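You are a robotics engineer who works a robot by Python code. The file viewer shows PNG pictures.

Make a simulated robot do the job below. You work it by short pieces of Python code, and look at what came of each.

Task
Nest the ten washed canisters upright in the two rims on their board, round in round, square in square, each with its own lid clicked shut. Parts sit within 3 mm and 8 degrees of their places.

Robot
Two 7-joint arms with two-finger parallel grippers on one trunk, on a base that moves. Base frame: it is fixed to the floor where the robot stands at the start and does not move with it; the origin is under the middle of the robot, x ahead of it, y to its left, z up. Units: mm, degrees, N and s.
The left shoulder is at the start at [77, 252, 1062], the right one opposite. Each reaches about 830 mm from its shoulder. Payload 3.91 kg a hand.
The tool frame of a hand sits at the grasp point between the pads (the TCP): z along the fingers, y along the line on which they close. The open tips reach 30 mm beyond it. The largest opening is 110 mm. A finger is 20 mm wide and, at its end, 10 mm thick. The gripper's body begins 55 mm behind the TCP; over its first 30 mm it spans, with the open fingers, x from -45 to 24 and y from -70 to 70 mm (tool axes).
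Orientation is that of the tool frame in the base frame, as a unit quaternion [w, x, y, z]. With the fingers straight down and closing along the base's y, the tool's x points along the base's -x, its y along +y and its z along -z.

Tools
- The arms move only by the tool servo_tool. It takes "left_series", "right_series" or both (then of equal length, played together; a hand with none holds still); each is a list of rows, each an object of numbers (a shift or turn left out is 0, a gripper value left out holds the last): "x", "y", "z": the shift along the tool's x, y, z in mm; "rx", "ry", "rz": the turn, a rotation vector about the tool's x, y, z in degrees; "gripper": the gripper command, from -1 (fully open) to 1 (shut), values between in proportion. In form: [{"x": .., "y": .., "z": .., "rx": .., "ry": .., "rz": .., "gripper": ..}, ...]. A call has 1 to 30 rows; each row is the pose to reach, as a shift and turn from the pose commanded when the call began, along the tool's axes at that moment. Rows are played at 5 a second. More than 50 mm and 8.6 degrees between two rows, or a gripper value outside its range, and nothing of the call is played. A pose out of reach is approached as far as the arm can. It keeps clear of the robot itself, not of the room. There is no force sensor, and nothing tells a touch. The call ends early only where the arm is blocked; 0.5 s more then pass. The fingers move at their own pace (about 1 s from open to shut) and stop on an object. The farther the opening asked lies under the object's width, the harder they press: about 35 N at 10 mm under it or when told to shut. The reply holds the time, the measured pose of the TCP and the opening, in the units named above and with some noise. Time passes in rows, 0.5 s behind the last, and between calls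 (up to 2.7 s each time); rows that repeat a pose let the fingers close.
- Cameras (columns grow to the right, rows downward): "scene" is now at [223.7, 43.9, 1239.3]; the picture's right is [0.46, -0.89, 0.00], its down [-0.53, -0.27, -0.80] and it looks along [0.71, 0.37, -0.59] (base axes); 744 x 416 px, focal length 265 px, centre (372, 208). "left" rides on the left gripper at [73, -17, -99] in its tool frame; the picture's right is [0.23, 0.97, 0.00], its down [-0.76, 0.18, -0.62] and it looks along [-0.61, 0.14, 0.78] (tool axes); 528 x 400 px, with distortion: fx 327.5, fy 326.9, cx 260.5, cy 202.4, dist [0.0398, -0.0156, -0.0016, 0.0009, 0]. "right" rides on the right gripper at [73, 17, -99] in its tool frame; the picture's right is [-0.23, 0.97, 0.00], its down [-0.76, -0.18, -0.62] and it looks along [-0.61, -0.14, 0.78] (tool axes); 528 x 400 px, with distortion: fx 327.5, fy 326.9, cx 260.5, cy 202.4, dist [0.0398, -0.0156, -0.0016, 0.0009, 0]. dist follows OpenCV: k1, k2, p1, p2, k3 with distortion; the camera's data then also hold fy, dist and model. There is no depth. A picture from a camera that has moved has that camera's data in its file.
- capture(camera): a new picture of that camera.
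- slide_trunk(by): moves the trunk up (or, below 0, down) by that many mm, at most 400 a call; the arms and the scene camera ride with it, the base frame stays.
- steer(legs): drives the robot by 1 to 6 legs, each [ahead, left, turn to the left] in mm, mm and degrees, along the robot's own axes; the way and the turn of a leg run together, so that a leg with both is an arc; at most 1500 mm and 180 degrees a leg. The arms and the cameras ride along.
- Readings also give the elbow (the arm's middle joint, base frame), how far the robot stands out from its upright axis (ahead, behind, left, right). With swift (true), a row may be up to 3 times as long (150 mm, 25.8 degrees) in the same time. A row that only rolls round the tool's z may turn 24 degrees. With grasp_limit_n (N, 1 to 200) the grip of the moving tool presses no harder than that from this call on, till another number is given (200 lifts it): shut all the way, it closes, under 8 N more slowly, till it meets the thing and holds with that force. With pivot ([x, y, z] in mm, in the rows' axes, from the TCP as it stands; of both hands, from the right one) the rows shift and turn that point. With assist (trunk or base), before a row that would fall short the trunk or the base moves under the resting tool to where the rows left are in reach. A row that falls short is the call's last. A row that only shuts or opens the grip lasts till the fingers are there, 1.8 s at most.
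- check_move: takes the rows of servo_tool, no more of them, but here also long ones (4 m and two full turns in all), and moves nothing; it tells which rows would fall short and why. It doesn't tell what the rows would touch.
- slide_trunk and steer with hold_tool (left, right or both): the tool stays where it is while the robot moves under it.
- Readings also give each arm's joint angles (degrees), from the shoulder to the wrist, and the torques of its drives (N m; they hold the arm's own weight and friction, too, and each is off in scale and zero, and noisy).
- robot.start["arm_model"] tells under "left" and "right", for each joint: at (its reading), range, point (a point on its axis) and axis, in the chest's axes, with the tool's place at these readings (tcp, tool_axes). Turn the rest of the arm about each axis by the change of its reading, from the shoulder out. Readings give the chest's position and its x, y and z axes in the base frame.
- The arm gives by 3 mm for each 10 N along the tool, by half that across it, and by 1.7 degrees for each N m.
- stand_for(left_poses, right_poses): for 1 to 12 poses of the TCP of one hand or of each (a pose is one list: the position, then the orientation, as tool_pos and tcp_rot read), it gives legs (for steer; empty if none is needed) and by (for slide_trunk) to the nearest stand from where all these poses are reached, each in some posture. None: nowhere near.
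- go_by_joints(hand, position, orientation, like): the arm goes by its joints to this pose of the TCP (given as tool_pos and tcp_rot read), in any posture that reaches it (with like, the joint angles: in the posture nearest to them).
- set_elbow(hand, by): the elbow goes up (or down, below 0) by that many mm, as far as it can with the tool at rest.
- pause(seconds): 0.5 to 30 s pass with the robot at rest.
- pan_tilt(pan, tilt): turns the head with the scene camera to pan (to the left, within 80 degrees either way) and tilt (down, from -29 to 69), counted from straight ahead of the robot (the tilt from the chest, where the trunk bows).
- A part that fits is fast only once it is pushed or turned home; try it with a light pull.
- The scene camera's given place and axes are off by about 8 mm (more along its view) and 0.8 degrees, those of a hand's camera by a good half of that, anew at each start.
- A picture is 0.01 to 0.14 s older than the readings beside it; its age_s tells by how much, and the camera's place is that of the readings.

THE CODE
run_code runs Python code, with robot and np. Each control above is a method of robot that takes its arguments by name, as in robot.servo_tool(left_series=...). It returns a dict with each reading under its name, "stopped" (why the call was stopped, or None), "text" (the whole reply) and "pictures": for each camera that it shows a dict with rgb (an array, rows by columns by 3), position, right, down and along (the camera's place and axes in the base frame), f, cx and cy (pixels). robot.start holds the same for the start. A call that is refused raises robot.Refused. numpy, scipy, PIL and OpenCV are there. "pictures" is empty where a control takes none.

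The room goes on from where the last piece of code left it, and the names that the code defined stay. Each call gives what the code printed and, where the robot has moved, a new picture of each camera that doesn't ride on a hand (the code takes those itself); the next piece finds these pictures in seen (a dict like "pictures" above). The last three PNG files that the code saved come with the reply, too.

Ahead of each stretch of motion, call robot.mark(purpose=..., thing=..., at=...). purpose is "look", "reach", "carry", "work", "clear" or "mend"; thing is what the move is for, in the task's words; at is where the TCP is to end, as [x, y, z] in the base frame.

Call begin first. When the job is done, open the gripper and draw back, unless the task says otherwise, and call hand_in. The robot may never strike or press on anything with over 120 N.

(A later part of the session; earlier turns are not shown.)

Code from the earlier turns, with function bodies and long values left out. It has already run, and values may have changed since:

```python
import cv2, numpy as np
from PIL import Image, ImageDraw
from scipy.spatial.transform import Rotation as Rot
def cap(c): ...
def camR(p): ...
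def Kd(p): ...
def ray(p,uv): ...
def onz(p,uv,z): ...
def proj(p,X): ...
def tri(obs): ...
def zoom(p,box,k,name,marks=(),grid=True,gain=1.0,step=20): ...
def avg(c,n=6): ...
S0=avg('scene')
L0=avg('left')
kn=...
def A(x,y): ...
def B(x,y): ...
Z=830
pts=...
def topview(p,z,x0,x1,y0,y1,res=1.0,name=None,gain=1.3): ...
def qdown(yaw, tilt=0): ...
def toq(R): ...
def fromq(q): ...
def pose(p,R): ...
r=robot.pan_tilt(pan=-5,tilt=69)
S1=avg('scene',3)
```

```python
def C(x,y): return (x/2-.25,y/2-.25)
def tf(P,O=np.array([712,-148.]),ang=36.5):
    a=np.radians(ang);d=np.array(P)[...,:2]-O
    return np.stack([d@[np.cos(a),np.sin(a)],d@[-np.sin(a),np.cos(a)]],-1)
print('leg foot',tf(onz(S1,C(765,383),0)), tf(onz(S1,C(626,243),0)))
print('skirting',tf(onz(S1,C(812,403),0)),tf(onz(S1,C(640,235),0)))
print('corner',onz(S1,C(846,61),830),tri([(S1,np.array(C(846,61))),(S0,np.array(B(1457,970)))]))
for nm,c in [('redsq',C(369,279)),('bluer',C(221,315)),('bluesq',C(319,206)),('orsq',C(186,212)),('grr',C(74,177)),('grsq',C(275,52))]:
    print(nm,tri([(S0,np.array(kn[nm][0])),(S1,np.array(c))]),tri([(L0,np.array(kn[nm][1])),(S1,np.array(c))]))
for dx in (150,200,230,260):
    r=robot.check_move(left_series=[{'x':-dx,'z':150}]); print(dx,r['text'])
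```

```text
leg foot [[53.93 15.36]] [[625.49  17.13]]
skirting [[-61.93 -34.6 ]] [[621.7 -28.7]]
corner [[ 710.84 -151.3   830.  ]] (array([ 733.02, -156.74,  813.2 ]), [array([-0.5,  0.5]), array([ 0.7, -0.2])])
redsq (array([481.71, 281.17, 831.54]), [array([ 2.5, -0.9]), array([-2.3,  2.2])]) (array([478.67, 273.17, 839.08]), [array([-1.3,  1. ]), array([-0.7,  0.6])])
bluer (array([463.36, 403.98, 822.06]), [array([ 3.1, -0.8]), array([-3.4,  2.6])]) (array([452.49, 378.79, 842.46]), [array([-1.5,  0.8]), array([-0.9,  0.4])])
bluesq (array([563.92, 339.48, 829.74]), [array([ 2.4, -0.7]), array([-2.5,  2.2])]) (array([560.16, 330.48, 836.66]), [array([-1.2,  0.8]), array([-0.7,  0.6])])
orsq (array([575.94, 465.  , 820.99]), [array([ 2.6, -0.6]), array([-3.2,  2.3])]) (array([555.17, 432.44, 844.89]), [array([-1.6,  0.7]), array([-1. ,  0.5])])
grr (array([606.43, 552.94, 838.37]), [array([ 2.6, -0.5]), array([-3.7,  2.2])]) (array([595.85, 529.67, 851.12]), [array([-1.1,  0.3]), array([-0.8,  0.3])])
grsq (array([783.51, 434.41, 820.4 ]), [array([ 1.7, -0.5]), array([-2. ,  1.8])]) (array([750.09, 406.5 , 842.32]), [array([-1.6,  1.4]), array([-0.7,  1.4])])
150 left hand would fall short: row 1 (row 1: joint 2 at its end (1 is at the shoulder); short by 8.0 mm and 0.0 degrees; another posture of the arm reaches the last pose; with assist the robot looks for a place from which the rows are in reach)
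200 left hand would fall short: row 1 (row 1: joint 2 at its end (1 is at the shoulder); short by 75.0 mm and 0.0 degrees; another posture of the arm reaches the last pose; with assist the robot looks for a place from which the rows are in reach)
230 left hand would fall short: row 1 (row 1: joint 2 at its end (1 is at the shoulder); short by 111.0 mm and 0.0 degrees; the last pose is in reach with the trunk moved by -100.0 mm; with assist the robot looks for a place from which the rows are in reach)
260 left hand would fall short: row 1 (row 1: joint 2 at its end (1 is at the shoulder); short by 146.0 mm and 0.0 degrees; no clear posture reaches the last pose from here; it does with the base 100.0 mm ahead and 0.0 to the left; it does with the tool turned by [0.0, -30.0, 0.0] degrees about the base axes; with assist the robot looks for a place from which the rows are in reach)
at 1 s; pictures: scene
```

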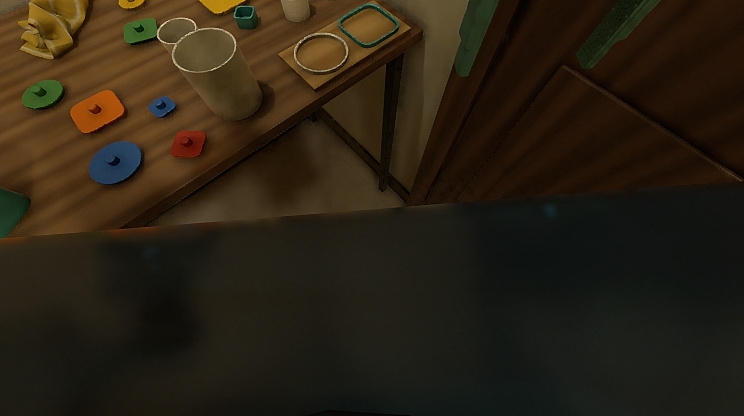

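```python
O_T=np.array([712,-148.]);ANG=36.5
def ft(u,v,z=None):
    a=np.radians(ANG); p=O_T+u*np.array([np.cos(a),np.sin(a)])+v*np.array([-np.sin(a),np.cos(a)])
    return p if z is None else np.r_[p,z]
def endstand(legs):
    x,y,h=-4.4,-1.1,-0.1
    for a,l,t in legs:
        x+=a*np.cos(np.radians(h))-l*np.sin(np.radians(h));y+=a*np.sin(np.radians(h))+l*np.cos(np.radians(h));h+=t
    return tf(np.array([x,y])),h-ANG
for uv in [(500,500),(600,500),(700,500),(800,500),(1000,500),(563,46),(600,100)]:
    for side in ['left','right']:
        r=robot.stand_for(**{side+'_poses':[pose(ft(*uv,900),qdown(37))]})
        print(uv,side,r['legs'],r['by'],endstand(r['legs']) if r['legs'] is not None else r['text'])
```

```text
(500, 500) left [[300.0, 75.0, 0.0]] 0.0 (array([-202.94,  425.56]), -36.6)
(500, 500) right [[225.0, 225.0, 0.0], [0.0, 0.0, 60.0]] 0.0 (array([-173.72,  590.7 ]), 23.4)
(600, 500) left [[375.0, 150.0, 0.0]] 100.0 (array([-98.01, 441.06]), -36.6)
(600, 500) right [[300.0, 375.0, 0.0], [0.0, 0.0, 60.0]] 100.0 (array([-24.07, 666.41]), 23.4)
(700, 500) left [[375.0, 150.0, 0.0], [0.0, 0.0, -15.0]] 100.0 (array([-98.01, 441.06]), -51.6)
(700, 500) right [[300.0, 375.0, 0.0], [0.0, 0.0, 60.0]] 100.0 (array([-24.07, 666.41]), 23.4)
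(800, 500) left None None legs: None
by: None
(800, 500) right None None legs: None
by: None
(1000, 500) left None None legs: None
by: None
(1000, 500) right None None legs: None
by: None
(563, 46) left [[375.0, 0.0, 0.0], [0.0, 0.0, -60.0]] 100.0 (array([-187.45,  320.63]), -96.6)
(563, 46) right [[450.0, 75.0, 0.0], [0.0, 0.0, 60.0]] 100.0 (array([-82.52, 336.13]), 23.4)
(600, 100) left [[375.0, 0.0, 0.0], [0.0, 0.0, -30.0]] 0.0 (array([-187.45,  320.63]), -66.6)
(600, 100) right [[450.0, 75.0, 0.0], [0.0, 0.0, 60.0]] 100.0 (array([-82.52, 336.13]), 23.4)
at 1 s; pictures: scene
```

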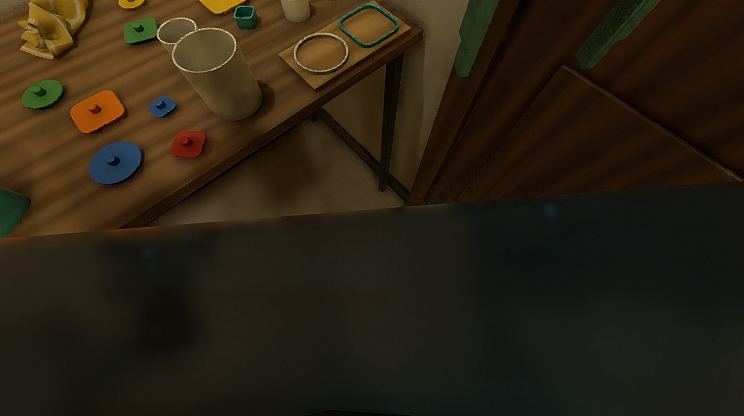

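```python
ST=dict(robot.start)
def cur(side,r=None):
    r=r or ST
    return np.array(r[side+'_tool_pos'],float),fromq(r[side+'_tcp_rot'])
def row(p0,R0,p,R,g=None):
    d=R0.inv().apply(np.array(p)-p0); rv=(R0.inv()*R).as_rotvec(degrees=True)
    o=dict(x=float(d[0]),y=float(d[1]),z=float(d[2]),rx=float(rv[0]),ry=float(rv[1]),rz=float(rv[2]))
    if g is not None: o['gripper']=float(g)
    return o
p0,R0=cur('right')
import re
for z in (865,990):
  print('z',z)
  for x in (200,250,300,350,450,550,600,650):
    line=[]
    for y in (-550,-450,-350,-252,-150,-50,50,150):
        t=robot.check_move(right_series=[row(p0,R0,(x,y,z),qdown(0))])['text']
        if 'short' not in t: s='ok'
        else:
            s=re.search(r'row 1: ([^;(]*)',t).group(1)[:9]+('+P' if 'another posture' in t else '')
        line.append(s.ljust(12))
    print(x,''.join(line))
print(t)
```

```text
z 865
200 joint 7 a+P joint 4 a   joint 4 a   joint 4 a   joint 4 a   joint 2 a   joint 2 a   joint 2 a   
250 ok          joint 4 a+P joint 4 a   joint 4 a   joint 4 a   joint 2 a+P joint 2 a+P joint 2 a   
300 ok          ok          joint 4 a   joint 4 a   joint 4 a   joint 2 a+P joint 2 a+P joint 2 a+P 
350 ok          ok          ok          ok          ok          joint 2 a+P joint 2 a+P joint 2 a+P 
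450 ok          ok          ok          ok          ok          joint 2 a+P joint 2 a+P joint 2 a+P 
550 joint 7 a+P ok          ok          ok          joint 2 a+P joint 2 a+P joint 2 a+P joint 2 a   
600 joint 7 a+P ok          ok          ok          joint 2 a+P joint 2 a+P joint 2 a+P joint 2 a   
650 joint 7 a   joint 7 a+P ok          joint 2 a+P joint 2 a+P joint 2 a+P joint 2 a   joint 2 a   
z 990
200 joint 6, +P joint 4 a+P joint 4 a   the arm w   the arm w   the arm w   joint 2 a   joint 2 a   
250 ok          ok          joint 4 a   joint 4 a   the arm w   the arm w   joint 2 a   joint 2 a   
300 ok          ok          ok          joint 4 a   the arm w   joint 2 a   joint 2 a   joint 2 a   
350 ok          ok          ok          ok          ok          joint 2 a+P joint 2 a+P joint 2 a   
450 ok          ok          ok          ok          ok          joint 2 a+P joint 2 a+P joint 2 a   
550 joint 7 a+P ok          ok          ok          joint 2 a+P joint 2 a+P joint 2 a+P joint 2 a   
600 joint 7 a+P ok          ok          ok          joint 2 a+P joint 2 a+P joint 2 a+P joint 2 a   
650 joint 7 a   joint 7 a+P ok          joint 2 a+P joint 2 a+P joint 2 a+P joint 2 a   joint 2 a   
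right hand would fall short: row 1 (row 1: joint 2 at its end (1 is at the shoulder); short by 341.0 mm and 0.0 degrees; no clear posture reaches the last pose from here; it does with the base 141.0 mm ahead and 141.0 to the left; with assist the robot looks for a place from which the rows are in reach)
at 1 s; pictures: scene
```

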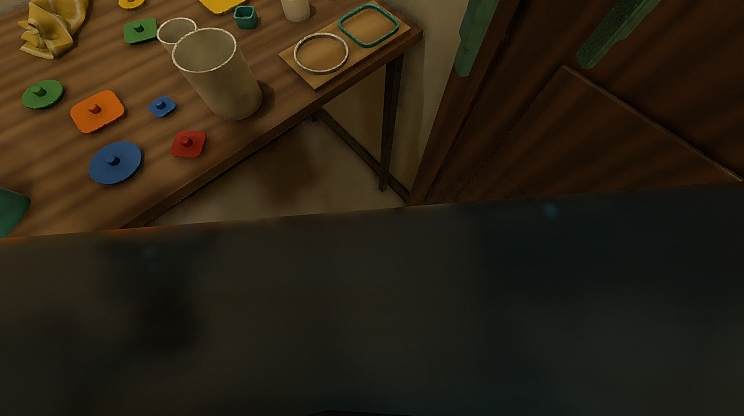

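```python
AM=robot.start['arm_model']
def rotm(ax,a):
    K=np.array([[0,-ax[2],ax[1]],[ax[2],0,-ax[0]],[-ax[1],ax[0],0]]); return np.eye(3)+np.sin(a)*K+(1-np.cos(a))*K@K
def fk_chest(side,q):
    m=AM[side]; R=np.eye(3); t=np.zeros(3); pts=[];axs=[]
    for i in range(7):
        p=np.array(m['point'][i]);a=np.array(m['axis'][i]);a=a/np.linalg.norm(a)
        pts.append(R@p+t);axs.append(R@a)
        Ri=rotm(a,np.radians(q[i]-m['at'][i]))
        t=R@(p-Ri@p)+t; R=R@Ri
    T=np.array(m['tool_axes']).T
    return R@np.array(m['tcp'])+t,R@T,np.array(pts),np.array(axs)
def fk(side,q,ch=None):
    cp,cR=ch or (np.array(ST['chest position']),np.array(ST['chest axes']).T)
    p,R,pts,axs=fk_chest(side,q)
    return cp+cR@p,cR@R,cp+pts@cR.T,axs@cR.T
def ik(side,p,R,q0,ch=None,it=60,lim=True):
    q=np.array(q0,float); rg=np.array(AM[side]['range']); Rm=R.as_matrix()
    for _ in range(it):
        pp,RR,pts,axs=fk(side,q,ch)
        e=np.r_[(p-pp)/200,Rot.from_matrix(Rm@RR.T).as_rotvec()]
        if np.linalg.norm(e)<1e-3: return q,True
        J=np.r_[np.cross(axs,pp-pts).T/200,axs.T]
        dq=J.T@np.linalg.solve(J@J.T+1e-3*np.eye(6),e)
        if lim:
            bl=((q<=rg[:,0]+1e-6)&(dq<0))|((q>=rg[:,1]-1e-6)&(dq>0))
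            if bl.any():
                J[:,bl]=0; dq=J.T@np.linalg.solve(J@J.T+1e-3*np.eye(6),e)
        n=np.abs(dq).max()
        if n>.4: dq*=.4/n
        q=q+np.degrees(dq)
        if lim: q=np.clip(q,rg[:,0],rg[:,1])
    return q,False
print(fk('right',ST['right_joint angles'])[0],fk('right',ST['right_joint angles'])[2], fk('right',np.zeros(7))[2])
rng=np.random.default_rng(0)
def sols(side,p,R,n=60,ch=None):
    rg=np.array(AM[side]['range']);out=[]
    for i in range(n):
        q,ok=ik(side,np.array(p,float),R,rng.uniform(rg[:,0],rg[:,1]),ch,40)
        if ok: out.append((np.min(np.minimum(q-rg[:,0],rg[:,1]-q)),q,fk(side,q,ch)[2][3]))
    return sorted(out,key=lambda s:-s[0])
for p in [(450,-252,900),(450,0,900),(350,-550,990),(350,-100,865)]:
    print(p)
    for m,q,e in sorted(sols('right',p,qdown(0)),key=lambda s:s[2][2])[::3]: print('  ',round(m),q.round(),e.round())
```

```text
[ 396.68 -170.16 1029.3 ] [[  76.71 -181.5  1061.43]
 [  76.71 -251.5  1061.43]
 [ 116.46 -306.76 1134.44]
 [ 232.76 -417.12 1306.21]
 [ 300.42 -341.16 1291.56]
 [ 396.55 -170.32 1219.24]
 [ 396.54 -170.3  1164.28]] [[  76.71 -181.5  1061.43]
 [  76.71 -251.5  1061.43]
 [  23.44 -251.48  977.01]
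 [ -75.55 -251.47  763.92]
 [-153.37 -251.46  696.77]
 [-264.87 -251.44  520.06]
 [-294.16 -251.46  473.56]]
(450, -252, 900)
   0 [  93.   49.  -49.  120.   82. -115.   62.] [ 293. -486.  964.]
   2 [  96.   50.  -52.  120.   83. -113.   63.] [ 293. -492.  975.]
   0 [-66. 124. 105. 120.  90. -99.  63.] [ 288. -510. 1039.]
   22 [ 148.   54. -116.  120.  101.  -78.   61.] [ 280. -503. 1146.]
   17 [ 153.   52. -122.  120.  -77.   75. -119.] [ 278. -498. 1163.]
   14 [ -18.  133.   46.  120.  -72.   67. -122.] [ 275. -481. 1201.]
   4 [  -7.  143.   30.  120.  -63.   55. -127.] [ 271. -441. 1256.]
   0 [ -5. 147.  25. 120. 122. -50.  49.] [ 270. -422. 1274.]
(450, 0, 900)
   0 [ 104.    9.  -64.  102.   75. -115.   85.] [ 396. -278.  967.]
   4 [ 107.   11.  -68.  102.   78. -111.   86.] [ 400. -286.  985.]
   7 [ 110.   12.  -72.  102.   81. -108.   87.] [ 403. -292. 1001.]
   18 [120.  14. -83. 102. -91.  97. -92.] [ 407. -304. 1054.]
   25 [ 145.   11. -111.  102.  110.  -71.   83.] [ 387. -288. 1181.]
   0 [ 170.   -6. -139.  102.  -32.   45. -121.] [ 315. -195. 1288.]
(350, -550, 990)
   0 [ -18.   83.   75.  109.   94. -115.   13.] [  73. -585. 1048.]
   0 [ -18.   83.   75.  109.   94. -115.   13.] [  73. -585. 1048.]
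   0 [ 118.   -0.   65.  109.  -94. -115. -109.] [ 410. -277. 1048.]
   1 [118.  -0.  65. 109.  86. 114.  72.] [ 410. -276. 1051.]
   1 [ -28.   83.   84.  109.  -85.  114. -167.] [  70. -586. 1054.]
   3 [120.  -1.  67. 109.  84. 112.  72.] [ 410. -272. 1060.]
   4 [ 131.   97.  -77.  109.   96. -111.   13.] [  65. -585. 1067.]
   8 [ 125.   -3.   71.  109.  -99. -107. -108.] [ 410. -262. 1085.]
   18 [ 75. 106. -32. 109. 105. -97.  10.] [  46. -576. 1133.]
   29 [ 59. 116. -26. 109. 113. -86.   6.] [  41. -557. 1192.]
   3 [ 167.   -3.  109.  109. -131.  -65.  -89.] [ 321. -263. 1290.]
   1 [ 39. 139. -30. 109. -45.  63. 171.] [  75. -483. 1302.]
   2 [ 34. 145. -33. 109. -36.  57. 163.] [  95. -456. 1325.]
   0 [ 32. 147. -34. 109. -33.  56. 161.] [ 101. -448. 1331.]
(350, -100, 865)
   0 [  95.   28.  -64.  133. -101.  115.  -83.] [ 355. -383.  931.]
   3 [  97.   29.  -67.  133.   80. -112.   98.] [ 358. -388.  944.]
   7 [ 102.   30.  -71.  133.   82. -108.   98.] [ 363. -395.  965.]
   11 [117.  33. -86. 133.  88. -93. 100.] [ 371. -408. 1038.]
   0 [-56. 147.  87. 133. -90.  87. -80.] [ 372. -408. 1071.]
   0 [-55. 147.  86. 133. -90.  87. -80.] [ 372. -408. 1072.]
   0 [-55. 147.  86. 133.  90. -87. 100.] [ 372. -408. 1073.]
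   11 [ 153.   25. -122.  133.  -79.   59.  -83.] [ 354. -369. 1207.]
   2 [ 168.   13. -137.  133.  112.  -40.   90.] [ 321. -307. 1282.]
at 1 s; pictures: none, as the robot has not moved
```

```python
robot.mark(purpose='look',thing='free floor left of the robot',at=[494.6,256.9,1064.7])
r=robot.pan_tilt(pan=75,tilt=40); ST.update(r)
S2p=avg('scene',3); zoom(S2p,(0,0,744,416),2,'a.png',gain=1.6,step=50)
```

```text
at 3 s; pictures: scene, a.png
```

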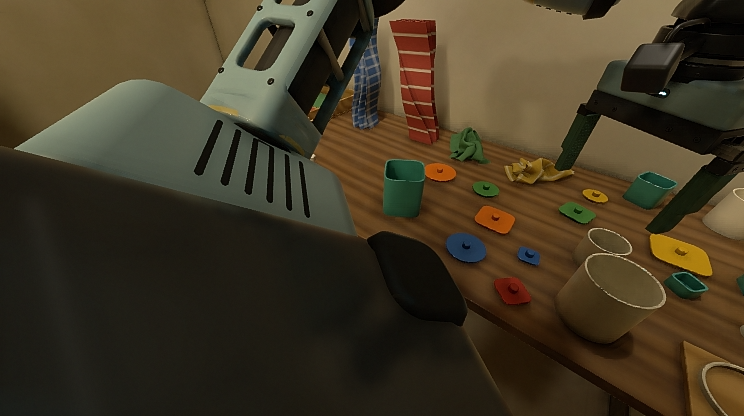

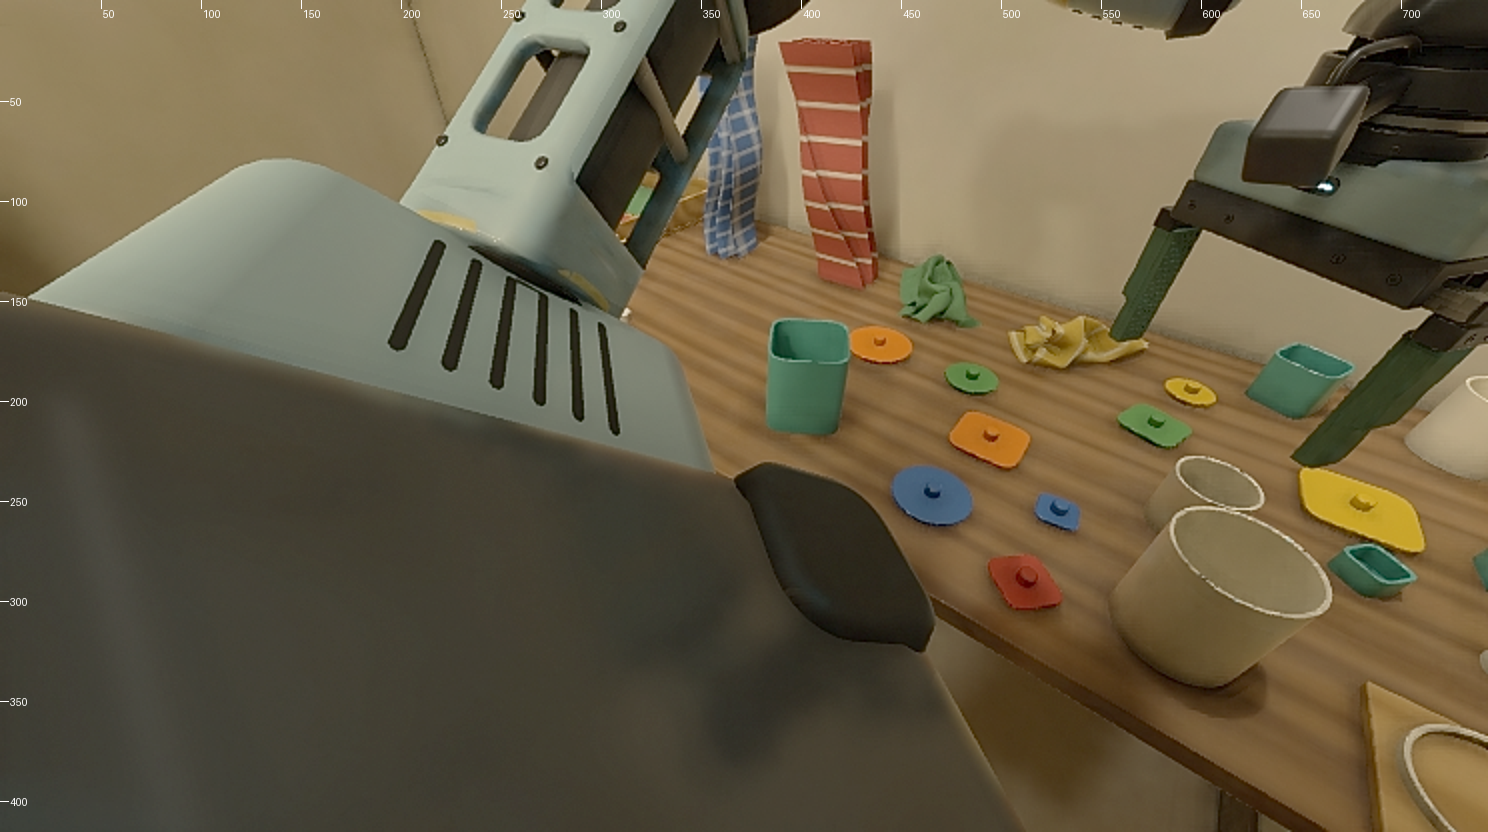

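```python
def leg_to(xy,h):
    x,y,h0=ST['robot x, y, heading']
    D=np.array(xy)-[x,y]; th=np.radians(h-h0); a=-np.radians(h0)-th/2
    d=np.array([[np.cos(a),-np.sin(a)],[np.sin(a),np.cos(a)]])@D
    if abs(th)>1e-6: d=d/(np.sin(th/2)/(th/2))
    return [float(d[0]),float(d[1]),float(h-h0)]
lg=leg_to(ft(-370,710),36.5);print(lg)
robot.mark(purpose='reach',thing='stand in front of the canisters',at=[float(v) for v in ft(30,540,1030)])
r=robot.steer(legs=[lg]); ST.update(r); print(r['text'])
r=robot.pan_tilt(pan=-18,tilt=40); ST.update(r)
S3p=avg('scene',4); R3p=avg('right',3); L3p=avg('left',3)
zoom(S3p,(100,60,644,360),3,'a.png',gain=1.4,step=20);zoom(R3p,(0,0,528,400),2,'b.png');zoom(L3p,(0,0,528,400),2,'c.png')
```

```text
[61.49615884412942, 197.95581335396082, 36.6]
time: 6.0
left_tool_pos: [248.6, 700.8, 1065.4]
left_tcp_rot: [0.0, -0.309, 0.951, 0.001]
left_width: 110.1
left_joint angles: [-7.3, 138.1, 53.9, 99.6, 125.0, -86.8, 45.0]
left_joint torques: [13.76, 4.61, 7.14, -4.5, 0.12, 0.03, 0.01]
left_elbow: [-56.3, 723.7, 1257.0]
right_tool_pos: [419.9, 297.5, 1030.0]
right_tcp_rot: [-0.001, -0.308, 0.951, 0.0]
right_width: 109.9
right_joint angles: [3.7, 146.4, 48.1, 121.5, -46.5, 69.7, -119.4]
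right_joint torques: [11.36, 1.62, 5.07, -4.16, 0.09, -0.12, -0.09]
right_elbow: [434.9, 0.0, 1305.6]
trunk travel left (down, up): [-325.0, 189.0]
robot x, y, heading: [-0.8, 201.5, 36.0]
stands out: [546.0, 311.0, 537.0, 494.0]
chest position: [47.6, 237.8, 1072.0]
chest axes: [[0.6852, 0.4957, -0.5337], [-0.5863, 0.8101, -0.0003], [0.4322, 0.3131, 0.8457]]
head pan, tilt: [75.0, 40.0]
at 8 s; pictures: scene, a.png, b.png, c.png
```

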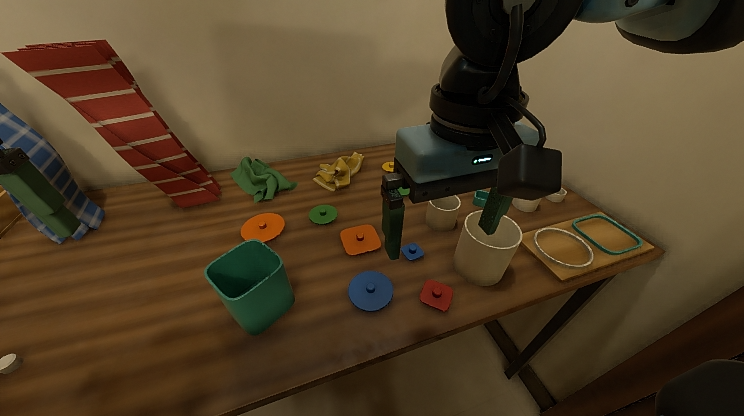

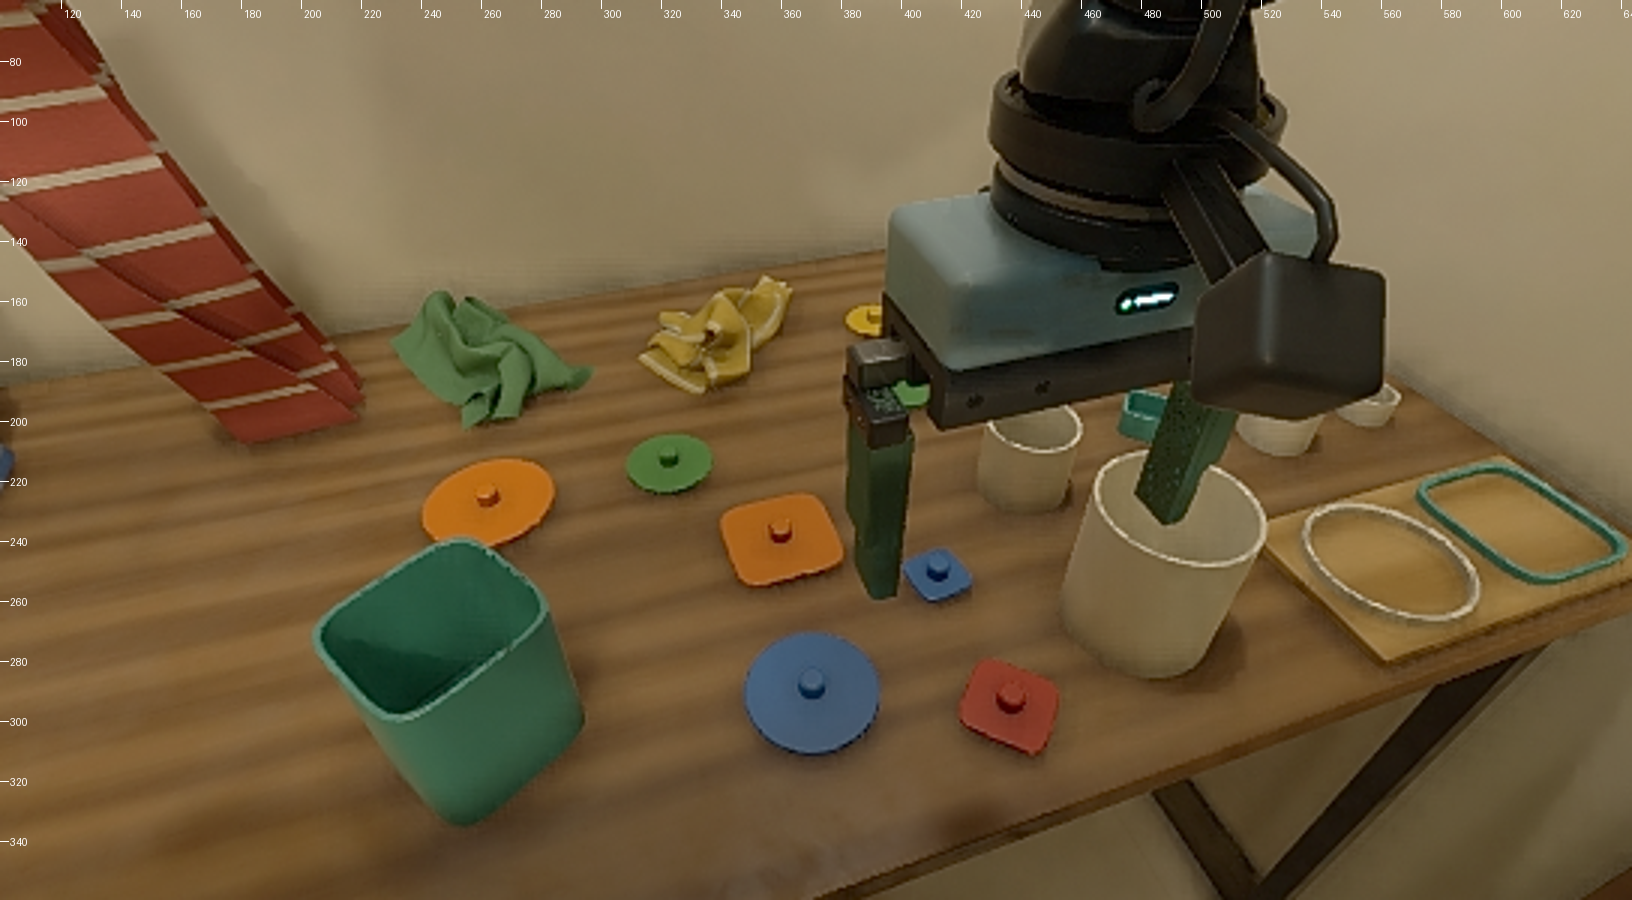

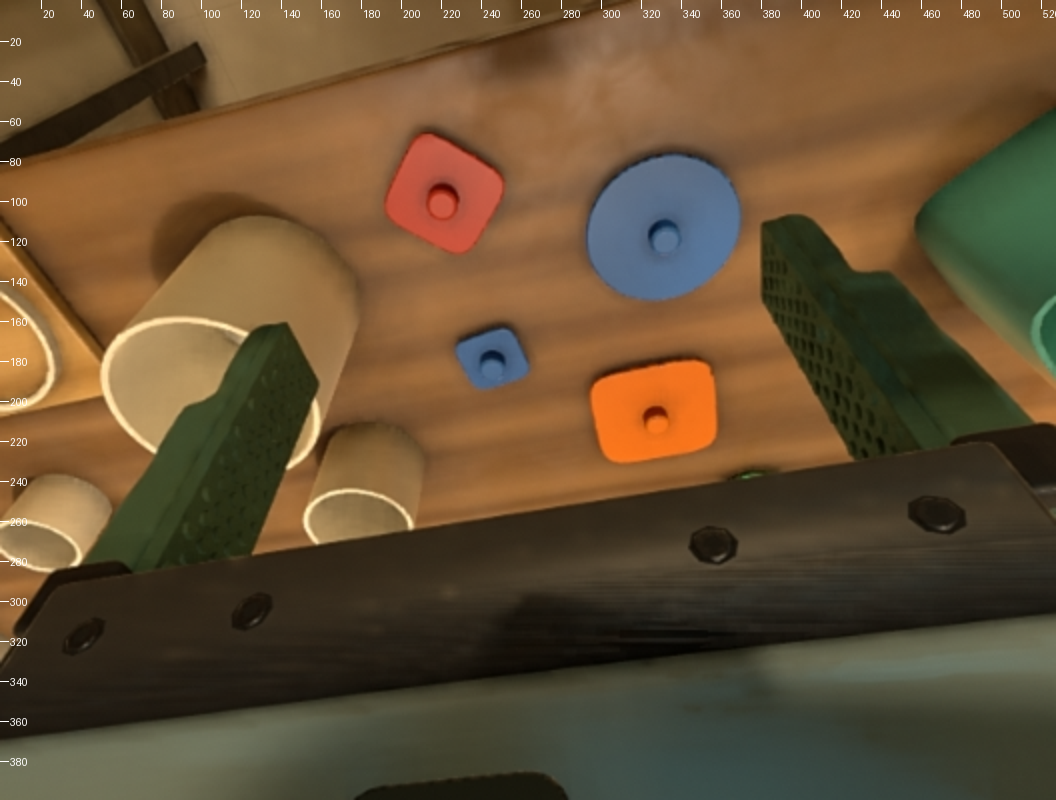

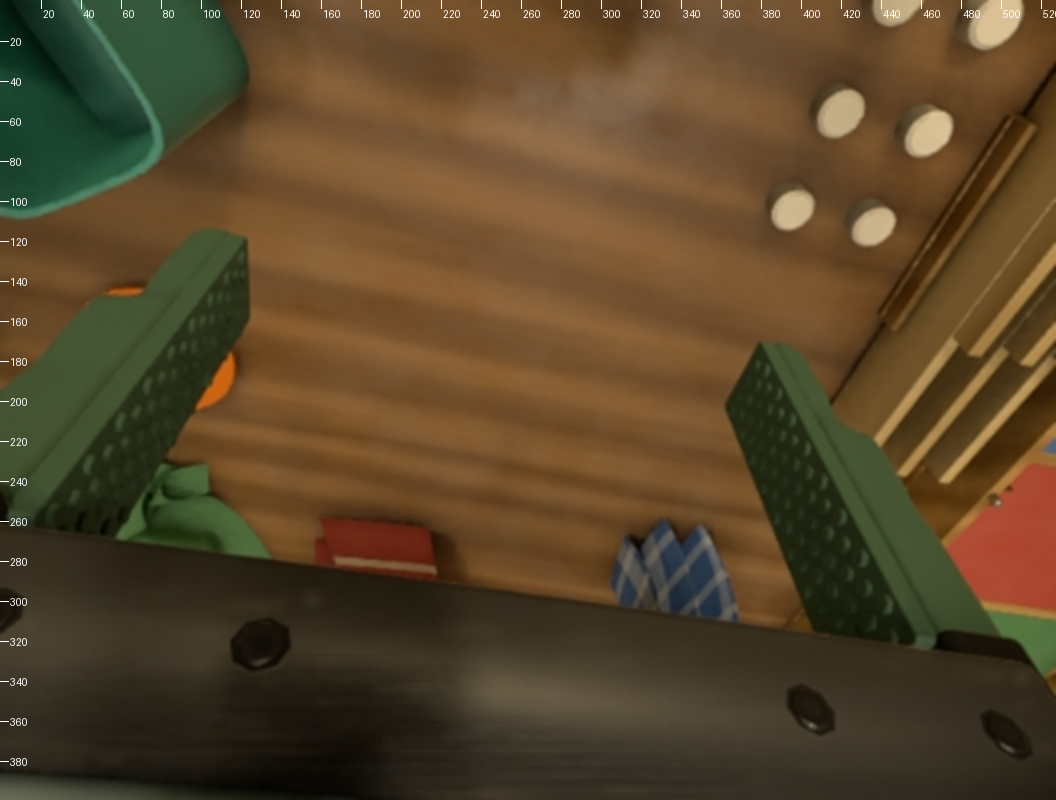

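```python
def rb(x,y,z=None):
    X,Y,h=ST['robot x, y, heading'];h=np.radians(h)
    p=np.array([X+x*np.cos(h)-y*np.sin(h),Y+x*np.sin(h)+y*np.cos(h)])
    return p if z is None else np.r_[p,z]
tp=rb(470,-300,1050)
for m,q,e in sols('right',tp,qdown(30),80)[:14]: print(round(m),q.round(),tf(e).round(),e[2].round())
print(tri([(S3p,np.array((107,41))),(S0,np.array((109,54)))]), tri([(S3p,np.array((2,53))),(S0,np.array((29,60)))]))
print(tf(tri([(S3p,np.array((107,41))),(S0,np.array((109,54)))])[0]),tf(tri([(S3p,np.array((2,53))),(S0,np.array((29,60)))])[0]))
```

```text
21 [-13. 126.  64. 106. 117. -94.  53.] [-128.  198.] 1204.0
16 [ -2. 131.  47. 106. 123. -86.  48.] [-144.  215.] 1245.0
13 [ 153.   56.  -99.  106.  -69.  102. -124.] [-111.  191.] 1166.0
13 [ 153.   56.  -98.  106.  -69.  102. -123.] [-110.  191.] 1163.0
12 [   3.  135.   40.  106.  -53.   82. -135.] [-152.  228.] 1266.0
12 [ -28.  124.   83.  106.  -69.  103. -123.] [-110.  191.] 1163.0
12 [   3.  135.   40.  106.  -53.   82. -135.] [-152.  228.] 1266.0
12 [  4. 135.  38. 106. 128. -81.  45.] [-153.  231.] 1270.0
11 [ 150.   56.  -95.  106.  110. -104.   57.] [-108.  190.] 1158.0
11 [ 159.   56. -106.  106.  -67.   99. -125.] [-118.  193.] 1181.0
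8 [   7.  139.   32.  106.  -48.   77. -139.] [-160.  245.] 1288.0
7 [ 163.   55. -111.  106.  115.  -97.   54.] [-123.  195.] 1192.0
7 [   8.  140.   31.  106.  -48.   77. -139.] [-161.  248.] 1291.0
6 [ 141.   56.  -82.  106.  107. -109.   59.] [-96. 190.] 1131.0
(array([ 578.98,  930.71, 1159.28]), [array([-0.3, -0.8]), array([0.2, 0.6])]) (array([ 447.71,  948.32, 1160.71]), [array([-0.4, -0.7]), array([0.2, 0.5])])
[534.71 946.25] [ 439.67 1038.49]
at 8 s; pictures: none, as the robot has not moved
```

```python
def chest_at(u,v,h=0,dz=0,pitch=32.26,cx=64):
    p=ft(u,v);R=Rot.from_euler('ZY',[ANG+h,pitch],degrees=True).as_matrix()
    return np.r_[p+cx*np.array([np.cos(np.radians(ANG+h)),np.sin(np.radians(ANG+h))]),1072+dz],R
rgR=np.array(AM['right']['range'])
def best(p,R,ch,seed=(130,30,-90,100,90,-90,70)):
    q,ok=ik('right',p,R,seed,ch,80)
    if not ok: return None
    def mg(q): 
        m=np.minimum(q-rgR[:,0],rgR[:,1]-q); m[3]=99; return m.min()
    b=(mg(q),q)
    for sg in (1,-1):
        qq=q.copy();last=None
        for i in range(14):
            pp,RR,pts,axs=fk('right',qq,ch);J=np.r_[np.cross(axs,pp-pts).T/200,axs.T]
            n=np.linalg.svd(J)[2][-1]
            if last is None: n=n*sg
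            elif n@last<0: n=-n
            last=n
            qq,ok=ik('right',p,R,qq+8*n,ch,10)
            if not ok: break
            if mg(qq)>b[0]: b=(mg(qq),qq.copy())
    return b
TG={'SL1':(164,479,860,900),'S1':(253,254,885,950),'SL2':(66,483,860,990),'S3':(525,304,925,1010),'SL3':(371,426,860,950),'S4':(330,135,945,1040),'SL4':(229,567,860,1000),'S5':(144,770,965,1070),'ringS':(77,73,975,1040),'R1':(209,68,885,950),'R2':(210,161,905,950),'RL2':(471,401,860,950),'R3':(225,379,925,1000),'RL3':(331,624,860,950),'R4':(520,160,945,1040),'RL4':(110,584,860,1000),'R5':(94,373,965,1070),'RL5':(333,760,860,1000),'ringR':(78,195,975,1000)}
cfg={'A0':chest_at(-290,640),'B0':chest_at(-110,590),'A+':chest_at(-240,640,0,100,20,15),'B+':chest_at(-60,590,0,100,20,15)}
for k,(u,v,z0,z1) in TG.items():
    s=k.ljust(6)
    for c,ch in cfg.items():
        s+=' |'+c
        for z in (z0,z1):
            b=best(ft(u,v,z),qdown(ANG),ch)
            s+=' --------  ' if b is None else ' %3d/%3d/%3d'%(b[0],b[1][3],tf(fk('right',b[1],ch)[2][3])[1])
    print(s)
```

```text
SL1    |A0  34/117/192  31/117/191 |B0 --------   --------   |A+  39/114/197  39/116/196 |B+  34/142/197 --------  
S1     |A0  31/ 93/115  23/ 92/117 |B0  26/136/ 15  18/134/ 17 |A+  39/ 92/117  35/ 94/114 |B+  38/134/ 18  31/136/ 15
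SL2    |A0  35/137/179  23/132/176 |B0 --------   --------   |A+  37/133/184  36/137/184 |B+ --------   --------  
S3     |A0 --------   --------   |B0  29/ 70/169  22/ 65/181 |A+ --------   --------   |B+  37/ 71/163  33/ 72/165
SL3    |A0  35/ 61/277  29/ 59/285 |B0  34/111/149  26/109/148 |A+  41/ 57/283  35/ 62/274 |B+  39/108/153  38/112/151
S4     |A0  25/ 52/156  17/ 42/186 |B0  17/109/ 14   6/103/ 22 |A+  35/ 55/147  26/ 54/154 |B+  32/111/ 12  20/110/ 13
SL4    |A0  35/ 96/292  23/ 91/293 |B0  37/125/272  24/120/262 |A+  39/ 93/296  37/ 96/293 |B+  37/122/276  39/126/272
S5     |A0  15/ 80/463  13/ 70/472 |B0   3/ 95/479   5/ 87/468 |A+  15/ 83/462  15/ 80/463 |B+   1/ 98/488   2/ 95/480
ringS  |A0  30/104/ 77  24/100/101 |B0  14/134/ 73  13/128/ 81 |A+  40/108/ 63  34/107/ 75 |B+  13/138/ 74  14/136/ 72
R1     |A0  27/ 80/ 73  19/ 79/ 76 |B0  35/122/ 18  31/120/ 28 |A+  40/ 79/ 75  33/ 81/ 72 |B+  43/120/  7  38/122/ 13
R2     |A0  25/ 94/ 78  19/ 93/ 80 |B0  36/135/ 17  32/133/ 30 |A+  38/ 94/ 78  33/ 95/ 77 |B+  45/134/  6  41/136/ 11
RL2    |A0 --------   --------   |B0  36/ 87/181  28/ 85/182 |A+ --------   --------   |B+  40/ 84/186  37/ 88/179
R3     |A0  27/105/152  21/101/157 |B0  28/142/ 75  20/137/ 79 |A+  36/105/149  34/106/152 |B+  35/143/ 79 --------  
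RL3    |A0  27/ 57/393  25/ 55/403 |B0  31/ 99/318  29/ 97/318 |A+  25/ 53/402  27/ 58/391 |B+  30/ 96/321  31/ 99/318
R4     |A0 --------   --------   |B0  27/ 61/121  18/ 52/144 |A+ --------   --------   |B+  35/ 63/112  27/ 62/120
RL4    |A0  36/119/280  25/114/276 |B0  26/138/345  26/133/327 |A+  38/116/285  39/119/286 |B+  27/134/342  26/138/345
R5     |A0  20/131/101  10/122/115 |B0 --------   --------   |A+  33/135/ 99  24/132/102 |B+ --------   --------  
RL5    |A0 --------   --------   |B0   7/ 71/455   6/ 65/460 |A+ --------   --------   |B+   7/ 67/458   7/ 71/454
ringR  |A0   8/122/ 55   5/120/ 56 |B0 --------   --------   |A+  35/126/ 58  31/126/ 58 |B+ --------   --------
at 8 s; pictures: none, as the robot has not moved
```

```python
robot.mark(purpose='reach',thing='far canisters',at=[float(v) for v in rb(470,-300,1090)])
r=robot.slide_trunk(by=100); ST.update(r); print(r['text'])
tp=rb(470,-300,1090)
b=best(tp,qdown(30),None); print(b, tf(fk('right',b[1])[2]))
```

```text
time: 9.9
left_tool_pos: [248.3, 699.1, 1163.1]
left_tcp_rot: [-0.001, -0.309, 0.951, 0.0]
left_width: 110.1
left_joint angles: [-11.1, 144.4, 44.0, 94.9, 131.3, -81.8, 38.3]
left_joint torques: [14.55, 3.95, 7.1, -5.75, 0.21, -0.13, 0.05]
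left_elbow: [-57.4, 690.9, 1377.7]
right_tool_pos: [420.9, 296.3, 1129.8]
right_tcp_rot: [-0.001, -0.308, 0.951, 0.0]
right_width: 109.9
right_joint angles: [-7.4, 146.5, 49.6, 117.7, -48.0, 71.6, -120.4]
right_joint torques: [11.69, 0.77, 5.28, -4.41, 0.18, -0.08, -0.1]
right_elbow: [428.0, -2.8, 1396.0]
trunk travel left (down, up): [-425.0, 89.0]
robot x, y, heading: [-0.7, 201.7, 36.0]
stands out: [547.0, 281.0, 510.0, 493.0]
chest position: [31.7, 225.8, 1168.5]
chest axes: [[0.7376, 0.5339, -0.4134], [-0.5864, 0.81, -0.0001], [0.3349, 0.2425, 0.9105]]
head pan, tilt: [-17.9, 40.0]
(np.float64(22.170314877300996), array([ 147.83,   54.98, -112.38,  106.51,  109.34,  -90.28,   53.76])) [[-308.21  522.96]
 [-308.94  452.97]
 [-261.96  370.74]
 [-126.86  194.43]
 [ -39.41  247.42]
 [ 102.36  400.89]
 [ 102.41  400.91]]
at 10 s; pictures: scene
```

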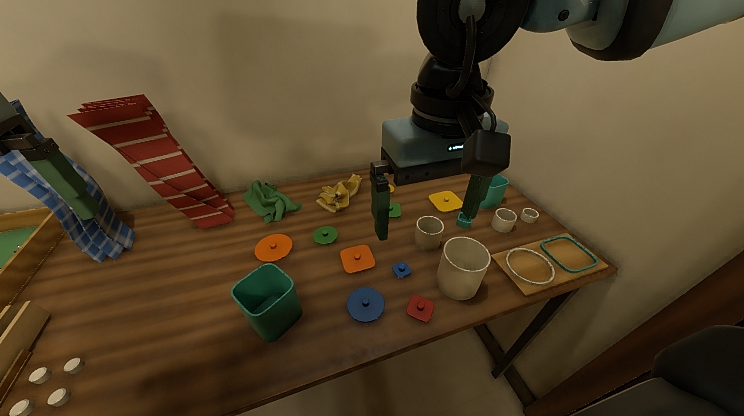

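```python
VIEWS=[]
def snap(c='right',n=4,tag=''):
    p=avg(c,n); p['tag']=tag; p['cam']=c
    p['tcp']=np.array(ST[('left' if c=='left' else 'right')+'_tool_pos'],float); p['q']=list(ST[('left' if c=='left' else 'right')+'_tcp_rot']); p['width']=ST['right_width']; p['base']=list(ST['robot x, y, heading'])
    VIEWS.append(p); return p
R3p.update(tag='R3p',cam='right',tcp=np.array([419.9,297.5,1030.0]),q=[-0.001,-0.308,0.951,0.0],base=[-0.8,201.5,36.0],width=109.9); VIEWS.append(R3p)
R4p=snap(tag='R4p'); S4p=avg('scene',4)
r=robot.go_by_joints(hand='right',position=[float(v) for v in tp],orientation=toq(qdown(30)),like=[float(v) for v in b[1]]); ST.update(r); print(r['text'])
R5p=snap(tag='R5p'); S5p=avg('scene',4)
zoom(R5p,(0,0,528,400),3,'b.png')
print({k:v for k,v in R5p.items() if k!='rgb'})
```

```text
time: 16.2
left_tool_pos: [248.4, 701.6, 1166.1]
left_tcp_rot: [0.0, -0.308, 0.951, 0.001]
left_width: 110.1
left_joint angles: [-11.3, 144.6, 43.7, 94.9, 131.4, -81.3, 38.2]
left_joint torques: [13.85, 3.75, 6.65, -5.21, 0.13, 0.0, 0.0]
left_elbow: [-58.4, 689.1, 1384.3]
right_tool_pos: [554.2, 234.5, 1090.4]
right_tcp_rot: [0.002, -0.258, 0.966, 0.002]
right_width: 109.9
right_joint angles: [143.6, 55.8, -107.8, 106.7, 107.4, -91.9, 54.6]
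right_joint torques: [13.69, -4.29, 7.65, -1.4, 0.01, -0.22, -0.06]
right_elbow: [500.1, -68.1, 1259.7]
trunk travel left (down, up): [-425.0, 89.0]
robot x, y, heading: [-0.8, 201.7, 36.0]
stands out: [546.0, 280.0, 509.0, 585.0]
chest position: [31.3, 224.4, 1171.2]
chest axes: [[0.7395, 0.5353, -0.4082], [-0.5864, 0.81, -0.0001], [0.3306, 0.2394, 0.9129]]
head pan, tilt: [-17.9, 40.0]
{'position': array([ 483.6,  212.9, 1187.6]), 'right': array([-0.29,  0.96,  0.  ]), 'down': array([0.75, 0.22, 0.63]), 'along': array([ 0.6 ,  0.18, -0.78]), 'f': 327.5, 'cx': 260.5, 'cy': 202.4, 'fy': 326.9, 'dist': array([ 0.04, -0.02, -0.  ,  0.  ,  0.  ]), 'model': 'radial', 'age_s': 0.028, 'tag': 'R5p', 'cam': 'right', 'tcp': array([ 554.2,  234.5, 1090.4]), 'q': [0.002, -0.258, 0.966, 0.002], 'width': 109.9, 'base': [-0.8, 201.7, 36.0]}
at 16 s; pictures: scene, b.png
```

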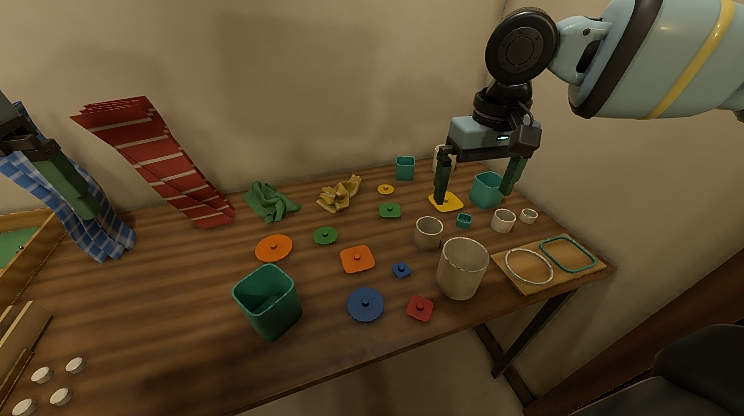

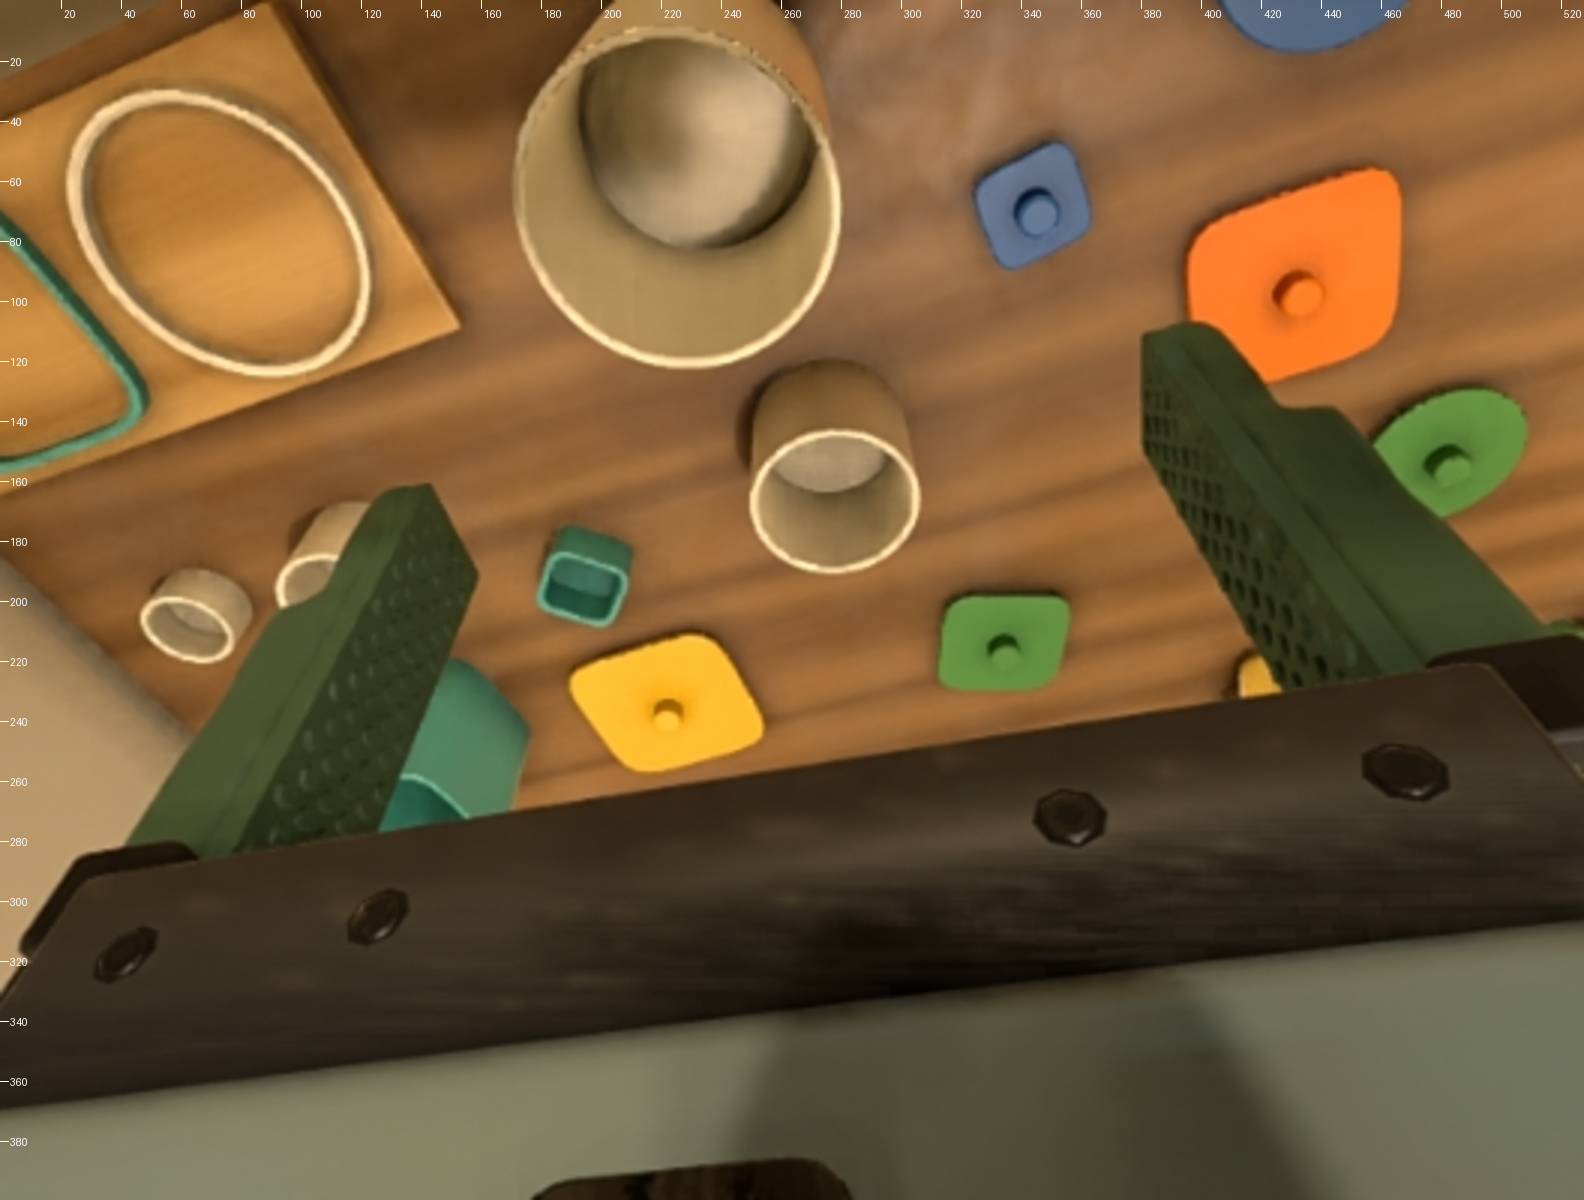

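```python
from scipy.spatial.transform import Slerp
def gcmd(w): return float(np.clip(1-2*w/110.,-1,1))
def path(p0,R0,wps,vmax=46,wmax=7.8,blend=35,nmin=2):
    # wps: list of (p,R); rounded polyline, eased timing; returns list of (p,R,s in 0..1)
    P=[np.array(p0,float)]+[np.array(w[0],float) for w in wps]; Rs=[R0]+[w[1] for w in wps]
    seg=[max(np.linalg.norm(P[i+1]-P[i]),(Rs[i].inv()*Rs[i+1]).magnitude()*180/np.pi*vmax/wmax,1e-3) for i in range(len(wps))]
    cum=np.r_[0,np.cumsum(seg)];L=cum[-1]
    sl=Slerp(cum,Rot.concatenate(Rs))
    def lin(s): return np.array([np.interp(s,cum,[p[k] for p in P]) for k in range(3)])
    def at(s):
        for i in range(1,len(cum)-1):
            b=min(blend,seg[i-1]/2,seg[i]/2)
            if abs(s-cum[i])<b:
                t=(s-cum[i]+b)/(2*b); return (1-t)**2*lin(cum[i]-b)+2*t*(1-t)*P[i]+t*t*lin(cum[i]+b)
        return lin(s)
    n=nmin
    while True:
        w=np.array([min(1,(i+.8)/2.3,(n-i-.4)/2.6) for i in range(n)])
        if L*w.max()/w.sum()<=vmax: break
        n+=1
    ss=np.clip(np.cumsum(w)/w.sum()*L,0,L)
    return [(at(s),sl([s])[0],s/L) for s in ss]
def series(side,wps,g=None,g_from=0.0,**kw):
    p0,R0=cur(side)
    return [row(p0,R0,p,R,(g if (g is not None and s>=g_from) else None)) for p,R,s in path(p0,R0,wps,**kw)]
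def status():
    p,R=cur('right'); z=R.apply([0,0,1]); x=R.apply([-1,0,0])
    print('t',ST['time'],'tcp',p,'uv',tf(p).round(),'yaw %.1f'%np.degrees(np.arctan2(x[1],x[0])),'zax',z.round(3)*100,'w',ST['right_width'],'elbow v %.0f z %.0f'%(tf(ST['right_elbow'])[1],ST['right_elbow'][2]),'q',ST['right_joint angles'],'stopped',ST['stopped'])
def play(rs=None,ls=None,check=True,**kw):
    a={}
    if rs is not None and ls is not None:
        n=max(len(rs),len(ls)); rs=rs+[rs[-1]]*(n-len(rs)); ls=ls+[ls[-1]]*(n-len(ls))
    if rs is not None: a['right_series']=rs
    if ls is not None: a['left_series']=ls
    if check:
        t=robot.check_move(**a)['text']
        if 'short' in t: raise Exception(t)
    r=robot.servo_tool(**a,**kw); ST.update(r); status()
    if r['stopped']: print(r['text'])
    return r
def move(wps,g=None,g_from=0.0,limit=None,**kw):
    k={} if limit is None else {'grasp_limit_n':limit}
    return play(series('right',wps,g,g_from,**kw),**k)
def mark(purpose,thing,at): robot.mark(purpose=purpose,thing=thing,at=[float(v) for v in at])
rs=series('right',[(rb(470,-390,1070),qdown(12))]); ls=series('left',[(rb(370,350,1150),qdown(36))])
print(len(rs),len(ls)); print(robot.check_move(right_series=rs)['text']); print(robot.check_move(left_series=ls)['text'])
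```

```text
4 6
every row is in reach
every row is in reach
at 16 s; pictures: scene
```

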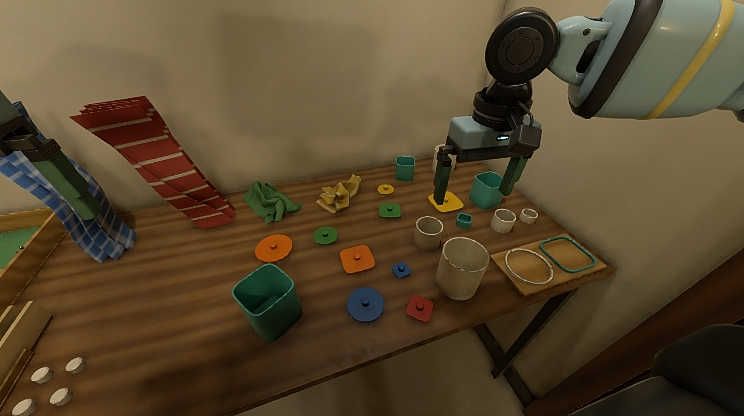

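```python
mark('reach','small square canister in the far corner',ft(350,270,1070))
rs=series('right',[(rb(470,-390,1070),qdown(12))],nmin=6)
play(rs,ls)
R6p=snap(tag='R6p')
lg=leg_to(ft(-130,665),36.3);print(lg)
r=robot.steer(legs=[lg]); ST.update(r); print(r['text'])
R7p=snap(tag='R7p'); S7p=avg('scene',4)
zoom(R6p,(0,0,528,330),2,'a.png');zoom(R7p,(0,0,528,330),3,'b.png')
```

```text
t 17.8 tcp [ 610.7  161.7 1071.3] uv [103. 309.] yaw 12.3 zax [  -0.4   -0.2 -100. ] w 109.9 elbow v 159 z 1237 q [145.2, 65.2, -112.5, 102.2, 103.7, -93.4, 58.6] stopped None
[235.22047204884697, -38.66232255103537, 0.29999999999999716]
time: 19.9
left_tool_pos: [303.2, 806.8, 1147.8]
left_tcp_rot: [0.0, -0.311, 0.95, 0.0]
left_width: 110.1
left_joint angles: [8.2, 117.6, 36.1, 120.4, 121.6, -90.8, 43.2]
left_joint torques: [8.25, 9.53, 7.06, -4.02, 0.23, -0.11, 0.09]
left_elbow: [-5.7, 818.2, 1318.5]
right_tool_pos: [822.7, 270.6, 1070.5]
right_tcp_rot: [-0.002, -0.109, 0.994, -0.002]
right_width: 109.9
right_joint angles: [145.2, 65.1, -112.5, 102.2, 103.6, -93.4, 58.6]
right_joint torques: [12.47, -6.68, 7.63, -1.49, 0.18, -0.26, -0.09]
right_elbow: [695.0, -7.4, 1236.8]
trunk travel left (down, up): [-423.0, 91.0]
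robot x, y, heading: [211.5, 309.5, 36.0]
stands out: [525.0, 280.0, 618.0, 616.0]
chest position: [242.8, 331.8, 1170.1]
chest axes: [[0.7358, 0.5375, -0.4119], [-0.5898, 0.8075, 0.0001], [0.3327, 0.2429, 0.9112]]
head pan, tilt: [-17.9, 40.0]
at 20 s; pictures: scene, a.png, b.png
```

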